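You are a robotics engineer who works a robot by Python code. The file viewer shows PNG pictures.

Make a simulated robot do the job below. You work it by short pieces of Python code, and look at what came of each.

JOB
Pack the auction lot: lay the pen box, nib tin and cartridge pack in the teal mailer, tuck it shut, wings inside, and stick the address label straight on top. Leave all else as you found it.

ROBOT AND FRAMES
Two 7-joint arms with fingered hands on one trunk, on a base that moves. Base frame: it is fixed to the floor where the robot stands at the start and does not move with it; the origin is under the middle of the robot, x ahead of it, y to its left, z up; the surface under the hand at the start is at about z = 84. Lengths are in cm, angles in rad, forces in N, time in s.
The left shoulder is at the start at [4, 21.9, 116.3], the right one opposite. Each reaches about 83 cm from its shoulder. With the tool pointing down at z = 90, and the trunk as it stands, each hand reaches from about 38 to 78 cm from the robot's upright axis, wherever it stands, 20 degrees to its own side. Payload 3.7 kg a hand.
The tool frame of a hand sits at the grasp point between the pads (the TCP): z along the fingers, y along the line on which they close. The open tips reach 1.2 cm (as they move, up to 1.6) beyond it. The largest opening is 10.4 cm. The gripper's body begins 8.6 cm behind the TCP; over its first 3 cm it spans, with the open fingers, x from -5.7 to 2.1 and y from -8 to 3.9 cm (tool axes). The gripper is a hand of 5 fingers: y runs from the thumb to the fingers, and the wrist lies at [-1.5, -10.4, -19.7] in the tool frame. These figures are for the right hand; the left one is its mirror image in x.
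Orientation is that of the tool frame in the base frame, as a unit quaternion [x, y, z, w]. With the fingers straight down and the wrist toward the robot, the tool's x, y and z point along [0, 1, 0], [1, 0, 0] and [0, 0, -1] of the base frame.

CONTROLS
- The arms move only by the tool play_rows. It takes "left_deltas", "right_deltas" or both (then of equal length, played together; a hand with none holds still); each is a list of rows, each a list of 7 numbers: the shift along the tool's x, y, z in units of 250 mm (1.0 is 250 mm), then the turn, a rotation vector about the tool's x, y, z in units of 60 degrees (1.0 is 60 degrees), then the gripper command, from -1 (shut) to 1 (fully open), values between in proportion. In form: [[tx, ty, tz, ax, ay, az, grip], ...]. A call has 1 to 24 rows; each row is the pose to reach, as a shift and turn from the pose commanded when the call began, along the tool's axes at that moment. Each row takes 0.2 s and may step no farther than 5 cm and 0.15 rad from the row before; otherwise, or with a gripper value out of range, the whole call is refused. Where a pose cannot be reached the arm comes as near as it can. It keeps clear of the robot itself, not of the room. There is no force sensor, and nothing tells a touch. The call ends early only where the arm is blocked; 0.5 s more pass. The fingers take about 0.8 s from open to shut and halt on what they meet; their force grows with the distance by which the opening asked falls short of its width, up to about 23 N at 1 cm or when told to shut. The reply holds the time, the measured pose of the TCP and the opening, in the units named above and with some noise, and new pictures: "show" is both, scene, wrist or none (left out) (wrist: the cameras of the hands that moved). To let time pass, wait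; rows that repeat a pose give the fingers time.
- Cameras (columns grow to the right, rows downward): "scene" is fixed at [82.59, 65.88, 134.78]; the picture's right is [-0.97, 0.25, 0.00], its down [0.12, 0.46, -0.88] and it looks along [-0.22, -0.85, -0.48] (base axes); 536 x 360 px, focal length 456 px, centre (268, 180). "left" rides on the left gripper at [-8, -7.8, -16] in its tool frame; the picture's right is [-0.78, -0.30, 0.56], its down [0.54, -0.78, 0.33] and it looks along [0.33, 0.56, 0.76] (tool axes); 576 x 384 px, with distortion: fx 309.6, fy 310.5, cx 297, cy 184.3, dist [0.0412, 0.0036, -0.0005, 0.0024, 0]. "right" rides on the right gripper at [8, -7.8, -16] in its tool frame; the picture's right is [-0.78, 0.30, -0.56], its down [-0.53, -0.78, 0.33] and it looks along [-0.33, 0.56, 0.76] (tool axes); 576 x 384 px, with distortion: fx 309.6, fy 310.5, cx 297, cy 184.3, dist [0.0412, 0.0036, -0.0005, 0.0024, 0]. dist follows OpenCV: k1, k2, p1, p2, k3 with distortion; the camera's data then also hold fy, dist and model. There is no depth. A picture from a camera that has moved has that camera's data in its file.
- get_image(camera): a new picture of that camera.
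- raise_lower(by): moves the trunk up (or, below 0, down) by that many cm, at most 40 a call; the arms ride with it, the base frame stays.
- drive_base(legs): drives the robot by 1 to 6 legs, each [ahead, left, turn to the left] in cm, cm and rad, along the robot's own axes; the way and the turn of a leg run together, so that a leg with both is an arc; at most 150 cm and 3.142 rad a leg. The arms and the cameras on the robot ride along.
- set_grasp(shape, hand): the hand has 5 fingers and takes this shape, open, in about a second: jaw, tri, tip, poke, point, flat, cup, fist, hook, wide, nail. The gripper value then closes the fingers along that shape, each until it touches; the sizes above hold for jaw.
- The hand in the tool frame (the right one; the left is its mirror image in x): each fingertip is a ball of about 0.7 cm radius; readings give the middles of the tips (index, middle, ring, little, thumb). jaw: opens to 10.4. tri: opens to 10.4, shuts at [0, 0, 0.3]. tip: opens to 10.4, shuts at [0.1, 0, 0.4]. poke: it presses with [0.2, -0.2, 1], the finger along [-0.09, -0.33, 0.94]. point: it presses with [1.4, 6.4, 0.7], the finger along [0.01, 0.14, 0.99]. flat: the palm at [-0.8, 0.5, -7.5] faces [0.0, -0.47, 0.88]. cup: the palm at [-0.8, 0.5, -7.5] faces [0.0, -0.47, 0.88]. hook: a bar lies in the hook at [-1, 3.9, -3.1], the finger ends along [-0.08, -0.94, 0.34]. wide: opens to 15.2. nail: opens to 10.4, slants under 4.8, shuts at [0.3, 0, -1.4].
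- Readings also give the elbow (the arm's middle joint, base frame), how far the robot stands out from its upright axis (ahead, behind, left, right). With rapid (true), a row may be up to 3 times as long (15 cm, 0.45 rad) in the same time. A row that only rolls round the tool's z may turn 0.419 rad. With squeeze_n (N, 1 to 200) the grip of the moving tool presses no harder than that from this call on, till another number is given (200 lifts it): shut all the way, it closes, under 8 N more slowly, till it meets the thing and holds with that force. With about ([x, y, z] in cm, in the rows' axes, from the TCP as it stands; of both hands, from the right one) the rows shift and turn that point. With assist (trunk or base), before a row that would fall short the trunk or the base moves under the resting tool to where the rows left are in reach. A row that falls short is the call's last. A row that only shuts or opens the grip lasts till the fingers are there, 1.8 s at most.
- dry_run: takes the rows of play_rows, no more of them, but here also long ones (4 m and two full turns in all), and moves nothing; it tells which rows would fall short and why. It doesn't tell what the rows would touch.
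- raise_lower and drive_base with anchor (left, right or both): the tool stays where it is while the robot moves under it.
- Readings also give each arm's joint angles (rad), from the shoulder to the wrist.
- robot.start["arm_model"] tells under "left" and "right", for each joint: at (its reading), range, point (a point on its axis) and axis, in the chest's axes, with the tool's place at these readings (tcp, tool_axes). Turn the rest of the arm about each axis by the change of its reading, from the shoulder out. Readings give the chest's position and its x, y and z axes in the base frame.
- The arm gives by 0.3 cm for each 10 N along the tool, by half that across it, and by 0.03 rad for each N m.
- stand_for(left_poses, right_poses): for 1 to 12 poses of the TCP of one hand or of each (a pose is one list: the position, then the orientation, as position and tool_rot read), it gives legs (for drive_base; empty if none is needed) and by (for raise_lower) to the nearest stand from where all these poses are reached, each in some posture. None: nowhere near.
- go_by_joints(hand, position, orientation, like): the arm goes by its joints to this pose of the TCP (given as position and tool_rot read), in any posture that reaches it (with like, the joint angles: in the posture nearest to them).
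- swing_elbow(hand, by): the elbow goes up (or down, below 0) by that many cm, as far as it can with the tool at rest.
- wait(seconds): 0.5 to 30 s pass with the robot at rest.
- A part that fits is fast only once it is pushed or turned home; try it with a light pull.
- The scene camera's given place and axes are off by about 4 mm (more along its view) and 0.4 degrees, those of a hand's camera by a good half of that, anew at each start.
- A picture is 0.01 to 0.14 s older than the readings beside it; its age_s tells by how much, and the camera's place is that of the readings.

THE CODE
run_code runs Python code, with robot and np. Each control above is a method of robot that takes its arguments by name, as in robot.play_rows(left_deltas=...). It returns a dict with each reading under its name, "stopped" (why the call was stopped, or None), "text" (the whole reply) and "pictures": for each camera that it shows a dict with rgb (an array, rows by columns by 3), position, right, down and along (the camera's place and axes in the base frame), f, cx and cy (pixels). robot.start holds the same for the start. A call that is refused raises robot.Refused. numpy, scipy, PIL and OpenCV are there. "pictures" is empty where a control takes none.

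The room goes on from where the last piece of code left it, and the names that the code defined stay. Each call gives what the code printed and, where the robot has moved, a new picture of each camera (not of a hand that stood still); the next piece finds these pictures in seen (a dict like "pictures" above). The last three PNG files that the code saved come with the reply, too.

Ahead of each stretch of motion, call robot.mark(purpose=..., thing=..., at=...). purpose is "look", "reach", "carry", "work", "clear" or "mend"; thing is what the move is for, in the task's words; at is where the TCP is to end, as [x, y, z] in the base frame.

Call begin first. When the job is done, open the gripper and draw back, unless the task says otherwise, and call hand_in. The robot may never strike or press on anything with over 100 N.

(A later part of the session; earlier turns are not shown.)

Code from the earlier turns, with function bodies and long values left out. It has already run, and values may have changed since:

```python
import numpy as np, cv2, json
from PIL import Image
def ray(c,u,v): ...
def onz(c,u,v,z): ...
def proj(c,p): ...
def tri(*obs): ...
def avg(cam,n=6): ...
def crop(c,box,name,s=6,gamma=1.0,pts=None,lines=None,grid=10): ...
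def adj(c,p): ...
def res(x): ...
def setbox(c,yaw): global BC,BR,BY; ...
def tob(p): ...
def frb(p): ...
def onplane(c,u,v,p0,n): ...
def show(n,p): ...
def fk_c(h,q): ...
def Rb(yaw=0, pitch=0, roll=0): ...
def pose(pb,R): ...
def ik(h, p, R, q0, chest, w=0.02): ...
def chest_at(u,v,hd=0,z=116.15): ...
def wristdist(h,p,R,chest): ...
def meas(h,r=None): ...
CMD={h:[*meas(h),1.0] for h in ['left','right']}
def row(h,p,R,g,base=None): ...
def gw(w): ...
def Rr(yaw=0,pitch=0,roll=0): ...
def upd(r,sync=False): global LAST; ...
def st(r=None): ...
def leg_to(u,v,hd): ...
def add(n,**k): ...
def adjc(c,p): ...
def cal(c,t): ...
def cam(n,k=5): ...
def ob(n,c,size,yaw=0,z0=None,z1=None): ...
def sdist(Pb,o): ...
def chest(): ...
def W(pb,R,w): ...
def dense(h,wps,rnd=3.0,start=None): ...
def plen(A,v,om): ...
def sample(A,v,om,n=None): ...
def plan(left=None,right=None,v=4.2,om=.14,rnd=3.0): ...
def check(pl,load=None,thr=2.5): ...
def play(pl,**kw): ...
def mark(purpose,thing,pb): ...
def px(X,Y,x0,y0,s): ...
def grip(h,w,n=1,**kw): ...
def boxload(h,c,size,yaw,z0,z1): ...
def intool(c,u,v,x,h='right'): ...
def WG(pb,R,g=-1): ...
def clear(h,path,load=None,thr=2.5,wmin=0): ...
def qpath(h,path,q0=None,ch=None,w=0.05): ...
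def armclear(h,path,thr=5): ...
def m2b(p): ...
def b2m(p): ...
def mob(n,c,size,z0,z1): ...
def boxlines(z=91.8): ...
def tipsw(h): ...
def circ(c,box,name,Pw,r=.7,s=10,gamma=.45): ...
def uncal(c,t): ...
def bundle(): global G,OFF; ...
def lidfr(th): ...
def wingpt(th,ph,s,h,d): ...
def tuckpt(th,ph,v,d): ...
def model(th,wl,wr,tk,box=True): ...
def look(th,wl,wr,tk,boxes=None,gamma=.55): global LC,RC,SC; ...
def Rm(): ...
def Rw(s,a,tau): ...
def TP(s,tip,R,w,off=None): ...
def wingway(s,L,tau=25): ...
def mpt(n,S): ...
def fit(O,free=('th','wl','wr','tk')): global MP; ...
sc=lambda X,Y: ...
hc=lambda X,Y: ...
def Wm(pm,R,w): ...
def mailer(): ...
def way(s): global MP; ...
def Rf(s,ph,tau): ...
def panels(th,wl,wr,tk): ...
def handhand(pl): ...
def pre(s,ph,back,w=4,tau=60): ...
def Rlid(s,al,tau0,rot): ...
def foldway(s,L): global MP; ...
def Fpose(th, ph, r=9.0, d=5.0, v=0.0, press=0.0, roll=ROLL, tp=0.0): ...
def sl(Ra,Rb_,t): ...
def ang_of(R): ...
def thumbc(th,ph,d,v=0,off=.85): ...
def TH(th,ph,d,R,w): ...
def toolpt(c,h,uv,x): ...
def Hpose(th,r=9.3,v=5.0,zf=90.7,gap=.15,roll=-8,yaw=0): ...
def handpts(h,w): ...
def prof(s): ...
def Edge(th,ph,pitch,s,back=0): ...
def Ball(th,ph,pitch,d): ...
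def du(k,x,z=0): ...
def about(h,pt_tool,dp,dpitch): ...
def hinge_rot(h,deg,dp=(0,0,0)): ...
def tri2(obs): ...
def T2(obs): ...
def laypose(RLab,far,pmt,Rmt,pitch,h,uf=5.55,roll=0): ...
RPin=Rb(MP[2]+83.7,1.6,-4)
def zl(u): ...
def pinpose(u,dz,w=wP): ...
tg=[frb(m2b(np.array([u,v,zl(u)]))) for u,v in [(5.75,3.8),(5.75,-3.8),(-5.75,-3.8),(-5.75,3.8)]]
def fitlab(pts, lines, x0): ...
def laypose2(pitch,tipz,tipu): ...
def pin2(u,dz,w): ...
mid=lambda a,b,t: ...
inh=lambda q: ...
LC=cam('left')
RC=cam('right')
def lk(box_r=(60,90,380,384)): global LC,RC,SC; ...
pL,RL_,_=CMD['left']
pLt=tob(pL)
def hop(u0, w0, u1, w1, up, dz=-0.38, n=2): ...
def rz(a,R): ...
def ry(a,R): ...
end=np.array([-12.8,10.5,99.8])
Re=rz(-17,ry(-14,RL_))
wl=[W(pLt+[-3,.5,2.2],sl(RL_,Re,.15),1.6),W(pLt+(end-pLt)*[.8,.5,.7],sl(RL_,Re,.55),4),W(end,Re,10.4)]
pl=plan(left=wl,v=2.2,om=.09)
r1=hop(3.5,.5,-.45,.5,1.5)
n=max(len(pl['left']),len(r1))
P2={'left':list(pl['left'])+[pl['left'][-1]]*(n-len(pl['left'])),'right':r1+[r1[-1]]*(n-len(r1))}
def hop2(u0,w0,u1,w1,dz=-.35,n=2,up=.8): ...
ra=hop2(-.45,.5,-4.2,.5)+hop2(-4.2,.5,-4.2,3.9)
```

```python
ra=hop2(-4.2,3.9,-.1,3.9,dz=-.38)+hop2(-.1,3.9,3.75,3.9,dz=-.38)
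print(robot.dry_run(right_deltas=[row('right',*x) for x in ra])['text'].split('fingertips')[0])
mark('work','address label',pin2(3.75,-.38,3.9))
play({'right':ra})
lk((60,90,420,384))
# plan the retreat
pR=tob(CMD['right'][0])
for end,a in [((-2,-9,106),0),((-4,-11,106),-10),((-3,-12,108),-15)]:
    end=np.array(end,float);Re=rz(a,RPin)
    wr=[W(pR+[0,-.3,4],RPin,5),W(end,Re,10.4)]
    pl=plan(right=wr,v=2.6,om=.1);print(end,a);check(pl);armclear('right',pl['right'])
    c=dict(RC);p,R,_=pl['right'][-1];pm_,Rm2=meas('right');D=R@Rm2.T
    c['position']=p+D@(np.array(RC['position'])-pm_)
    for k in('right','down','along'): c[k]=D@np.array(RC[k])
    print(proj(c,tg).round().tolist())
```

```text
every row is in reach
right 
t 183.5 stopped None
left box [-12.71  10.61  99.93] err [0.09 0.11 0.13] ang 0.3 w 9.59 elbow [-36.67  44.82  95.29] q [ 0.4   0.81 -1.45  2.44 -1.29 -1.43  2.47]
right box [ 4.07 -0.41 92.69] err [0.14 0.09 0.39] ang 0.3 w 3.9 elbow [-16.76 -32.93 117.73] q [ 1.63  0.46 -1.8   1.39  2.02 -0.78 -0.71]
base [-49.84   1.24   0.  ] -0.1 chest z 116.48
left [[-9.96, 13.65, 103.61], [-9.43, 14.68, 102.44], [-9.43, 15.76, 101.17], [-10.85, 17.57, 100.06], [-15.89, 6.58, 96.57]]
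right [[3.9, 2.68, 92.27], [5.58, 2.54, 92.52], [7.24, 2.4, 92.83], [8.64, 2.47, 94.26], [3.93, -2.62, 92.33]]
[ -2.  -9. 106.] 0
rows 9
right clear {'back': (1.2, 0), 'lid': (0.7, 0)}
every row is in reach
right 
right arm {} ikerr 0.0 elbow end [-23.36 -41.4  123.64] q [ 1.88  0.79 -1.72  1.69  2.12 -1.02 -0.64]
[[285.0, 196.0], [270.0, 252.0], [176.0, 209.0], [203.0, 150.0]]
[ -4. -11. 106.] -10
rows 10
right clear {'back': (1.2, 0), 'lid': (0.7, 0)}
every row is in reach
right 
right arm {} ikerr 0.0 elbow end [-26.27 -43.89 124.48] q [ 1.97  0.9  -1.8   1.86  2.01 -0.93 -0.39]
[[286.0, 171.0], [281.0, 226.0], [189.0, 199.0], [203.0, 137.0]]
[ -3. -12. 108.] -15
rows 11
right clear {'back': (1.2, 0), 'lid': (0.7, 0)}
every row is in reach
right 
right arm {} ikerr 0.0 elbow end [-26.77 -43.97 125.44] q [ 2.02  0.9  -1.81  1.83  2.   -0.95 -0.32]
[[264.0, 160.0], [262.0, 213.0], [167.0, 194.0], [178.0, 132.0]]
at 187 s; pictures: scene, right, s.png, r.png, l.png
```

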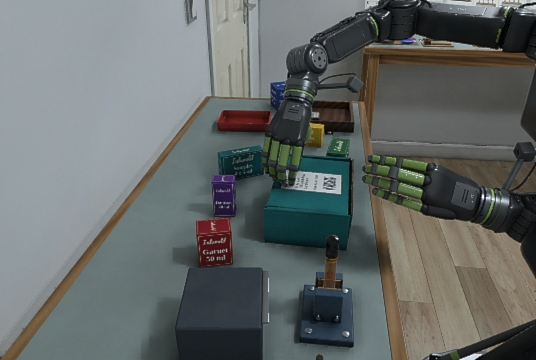

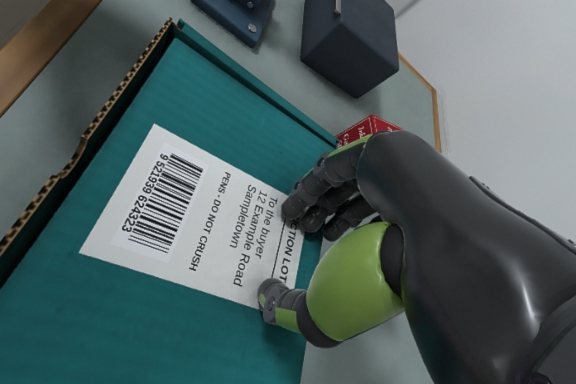

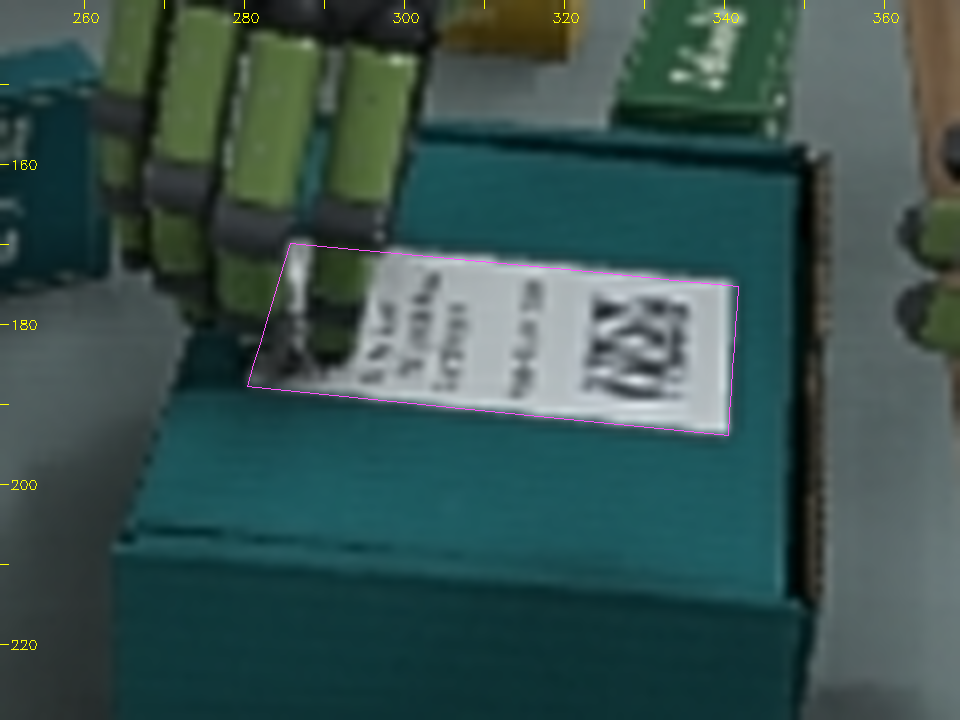

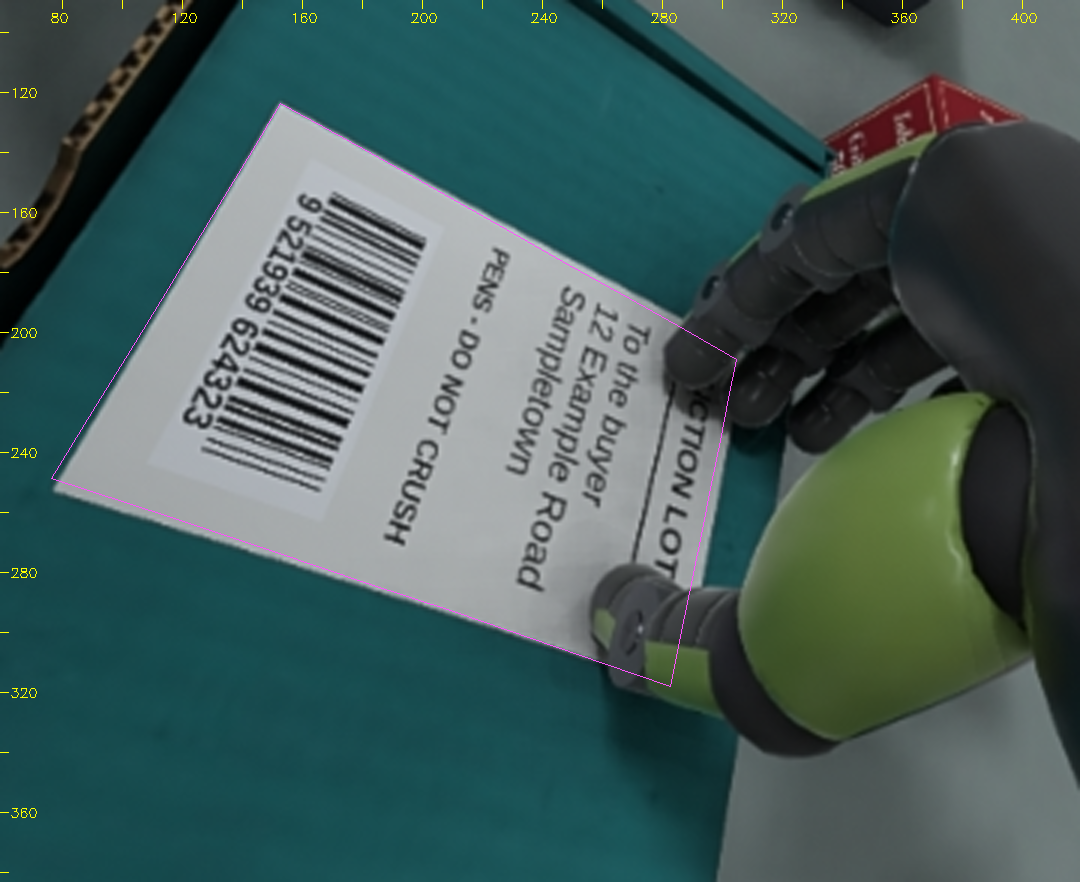

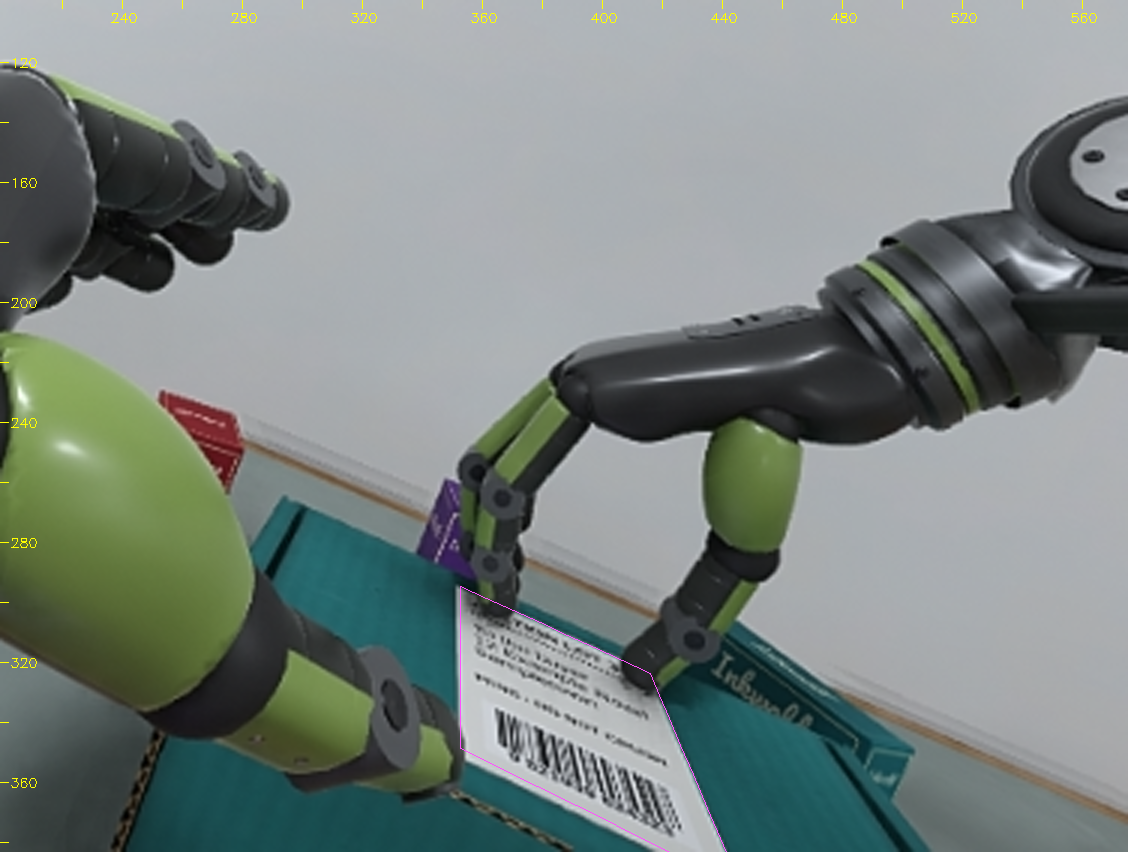

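```python
end=np.array([-4.,-11,106]);Re=rz(-10,RPin)
pl=plan(right=[W(pR+[0,-.3,4],RPin,4.5),W(end,Re,10.4)],v=2.8,om=.1)
mark('clear','teal mailer',end)
play(pl)
SC=cam('scene');LC=cam('left');RC=cam('right')
crop(SC,(240,130,380,260),'s.png',s=7)
crop(RC,(90,40,400,340),'r.png',s=3,grid=20)
Image.fromarray(np.hstack([cv2.resize(robot.start['pictures']['scene']['rgb'][60:,150:420],None,fx=2.5,fy=2.5,interpolation=cv2.INTER_CUBIC),cv2.resize(SC['rgb'][60:,150:420].astype(np.uint8),None,fx=2.5,fy=2.5,interpolation=cv2.INTER_CUBIC)])).save('l.png')
```

```text
t 189.6 stopped None
left box [-12.74  10.65  99.75] err [ 0.06  0.15 -0.05] ang 0.2 w 9.59 elbow [-36.65  45.38  95.44] q [ 0.4   0.81 -1.45  2.43 -1.29 -1.43  2.48]
right box [ -3.9  -11.05 105.83] err [ 0.1  -0.05 -0.17] ang 0.1 w 9.9 elbow [-26.05 -44.51 124.53] q [ 1.95  0.9  -1.78  1.87  1.99 -0.93 -0.38]
base [-49.84   1.25   0.  ] -0.1 chest z 116.78
at 190 s; pictures: scene, right, s.png, r.png, l.png
```

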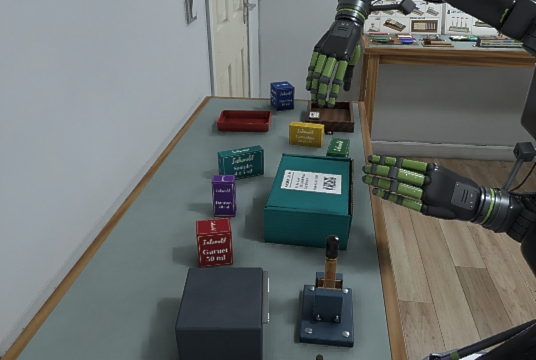

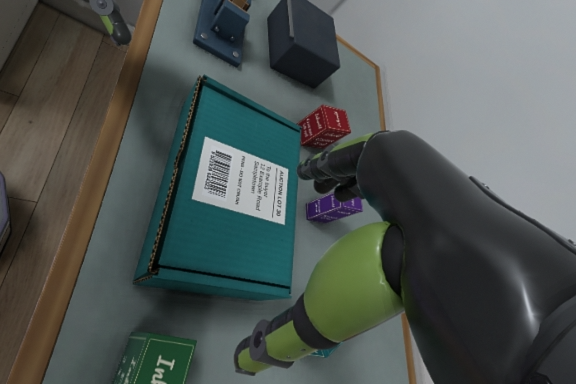

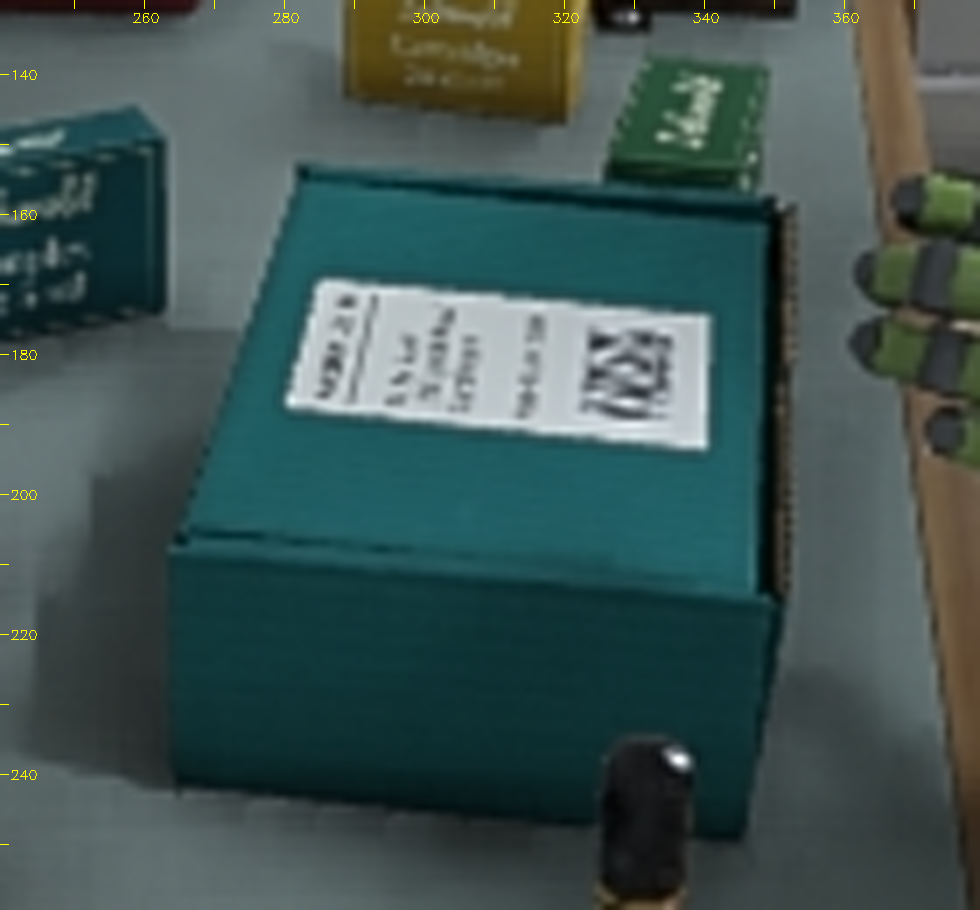

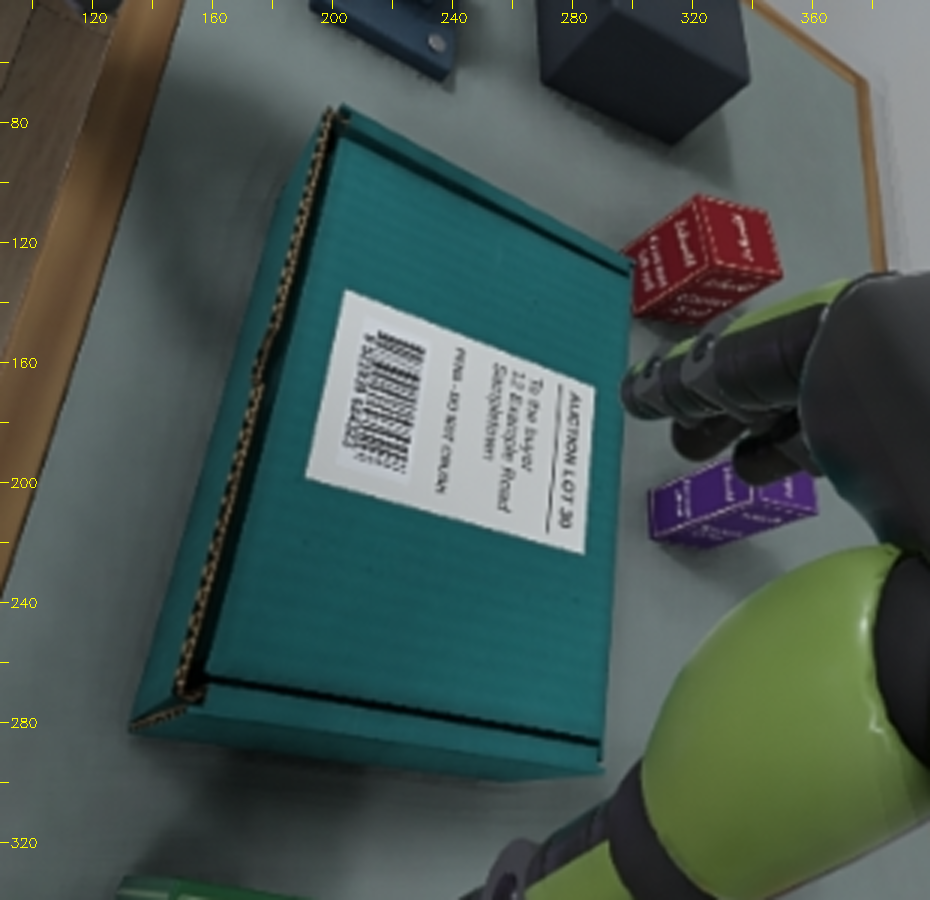

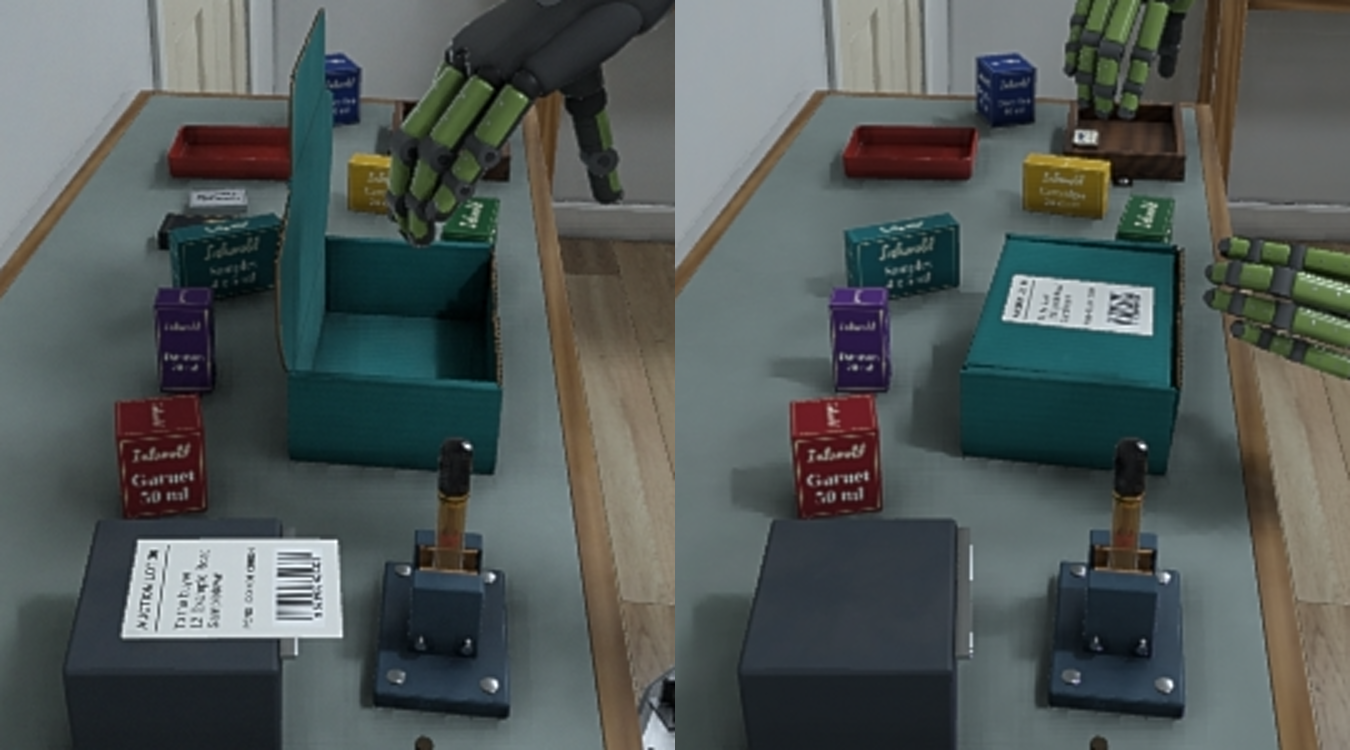

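```python
A0=RC['rgb'].astype(float).copy()
robot.wait(seconds=5)
SC=cam('scene');RC=cam('right')
print('change over 5 s',np.abs(RC['rgb'].astype(float)-A0)[70:300,130:300].mean().round(2))
g=RC['rgb'].astype(float)[...,0]
m=np.zeros(g.shape,np.uint8);m[128:232,183:293]=(g[128:232,183:293]>105)
big=cv2.resize(g.astype(np.float32),None,fx=4,fy=4,interpolation=cv2.INTER_CUBIC)
mm=np.zeros(big.shape,np.uint8);mm[128*4:232*4,183*4:292*4]=big[128*4:232*4,183*4:292*4]>90
cs=max(cv2.findContours(mm,cv2.RETR_EXTERNAL,cv2.CHAIN_APPROX_NONE)[0],key=cv2.contourArea)[:,0]
def onlid(u,v):
    z=91.6
    for _ in range(3): q=b2m(tob(onz(RC,u,v,z)));z=zl(q[0])+.03
    return q
pts=np.array([onlid((x+.5)/4-.5,(y+.5)/4-.5)[:2] for x,y in cs[::4]],np.float32)
print('label rect (centre,size,angle)',cv2.minAreaRect(pts))
print('hinge edge',[onlid(*x).round(2).tolist() for x in [(298.3,150),(290.5,270)]])
print('lid front edge',[onlid(*x).round(2).tolist() for x in [(202,85),(157,264)]])
print('lid front-left corner',T2([(RC,(202,85)),(SC,(347.3,213.5))]))
crop(RC,(120,60,320,310),'r.png',s=4,grid=20,gamma=.7)
```

```text
change over 5 s 2.42
label rect (centre,size,angle) ((0.05630302429199219, 0.16184186935424805), (11.738370895385742, 7.85914945602417), 0.9801122546195984)
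hinge edge [[7.31, 7.74, 91.74], [7.31, -8.83, 91.74]]
lid front edge [[-7.41, 10.41, 91.43], [-7.34, -10.67, 91.43]]
lid front-left corner (array([-7.04, 10.39, 91.38]), [0.11, 0.11])
at 197 s; pictures: scene, r.png
```

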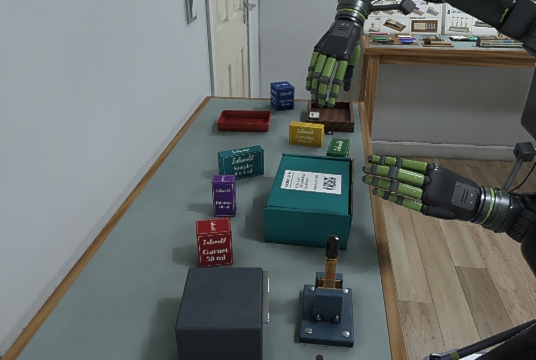

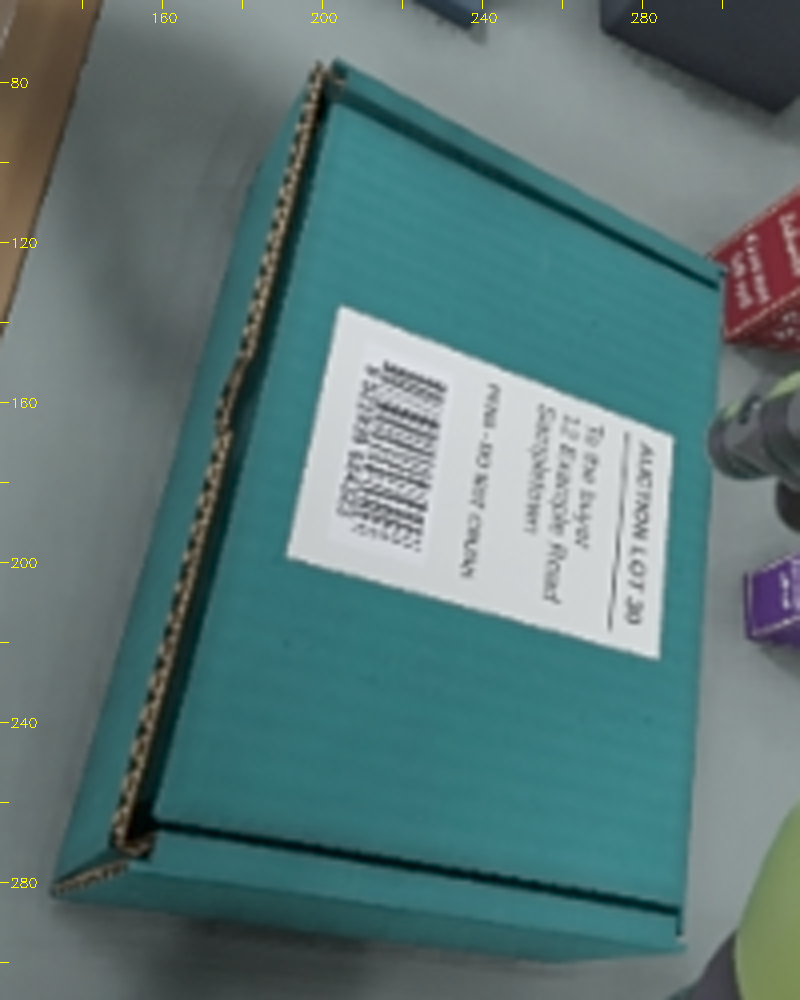

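Request:
hand_in()

```text
Handed in.
```

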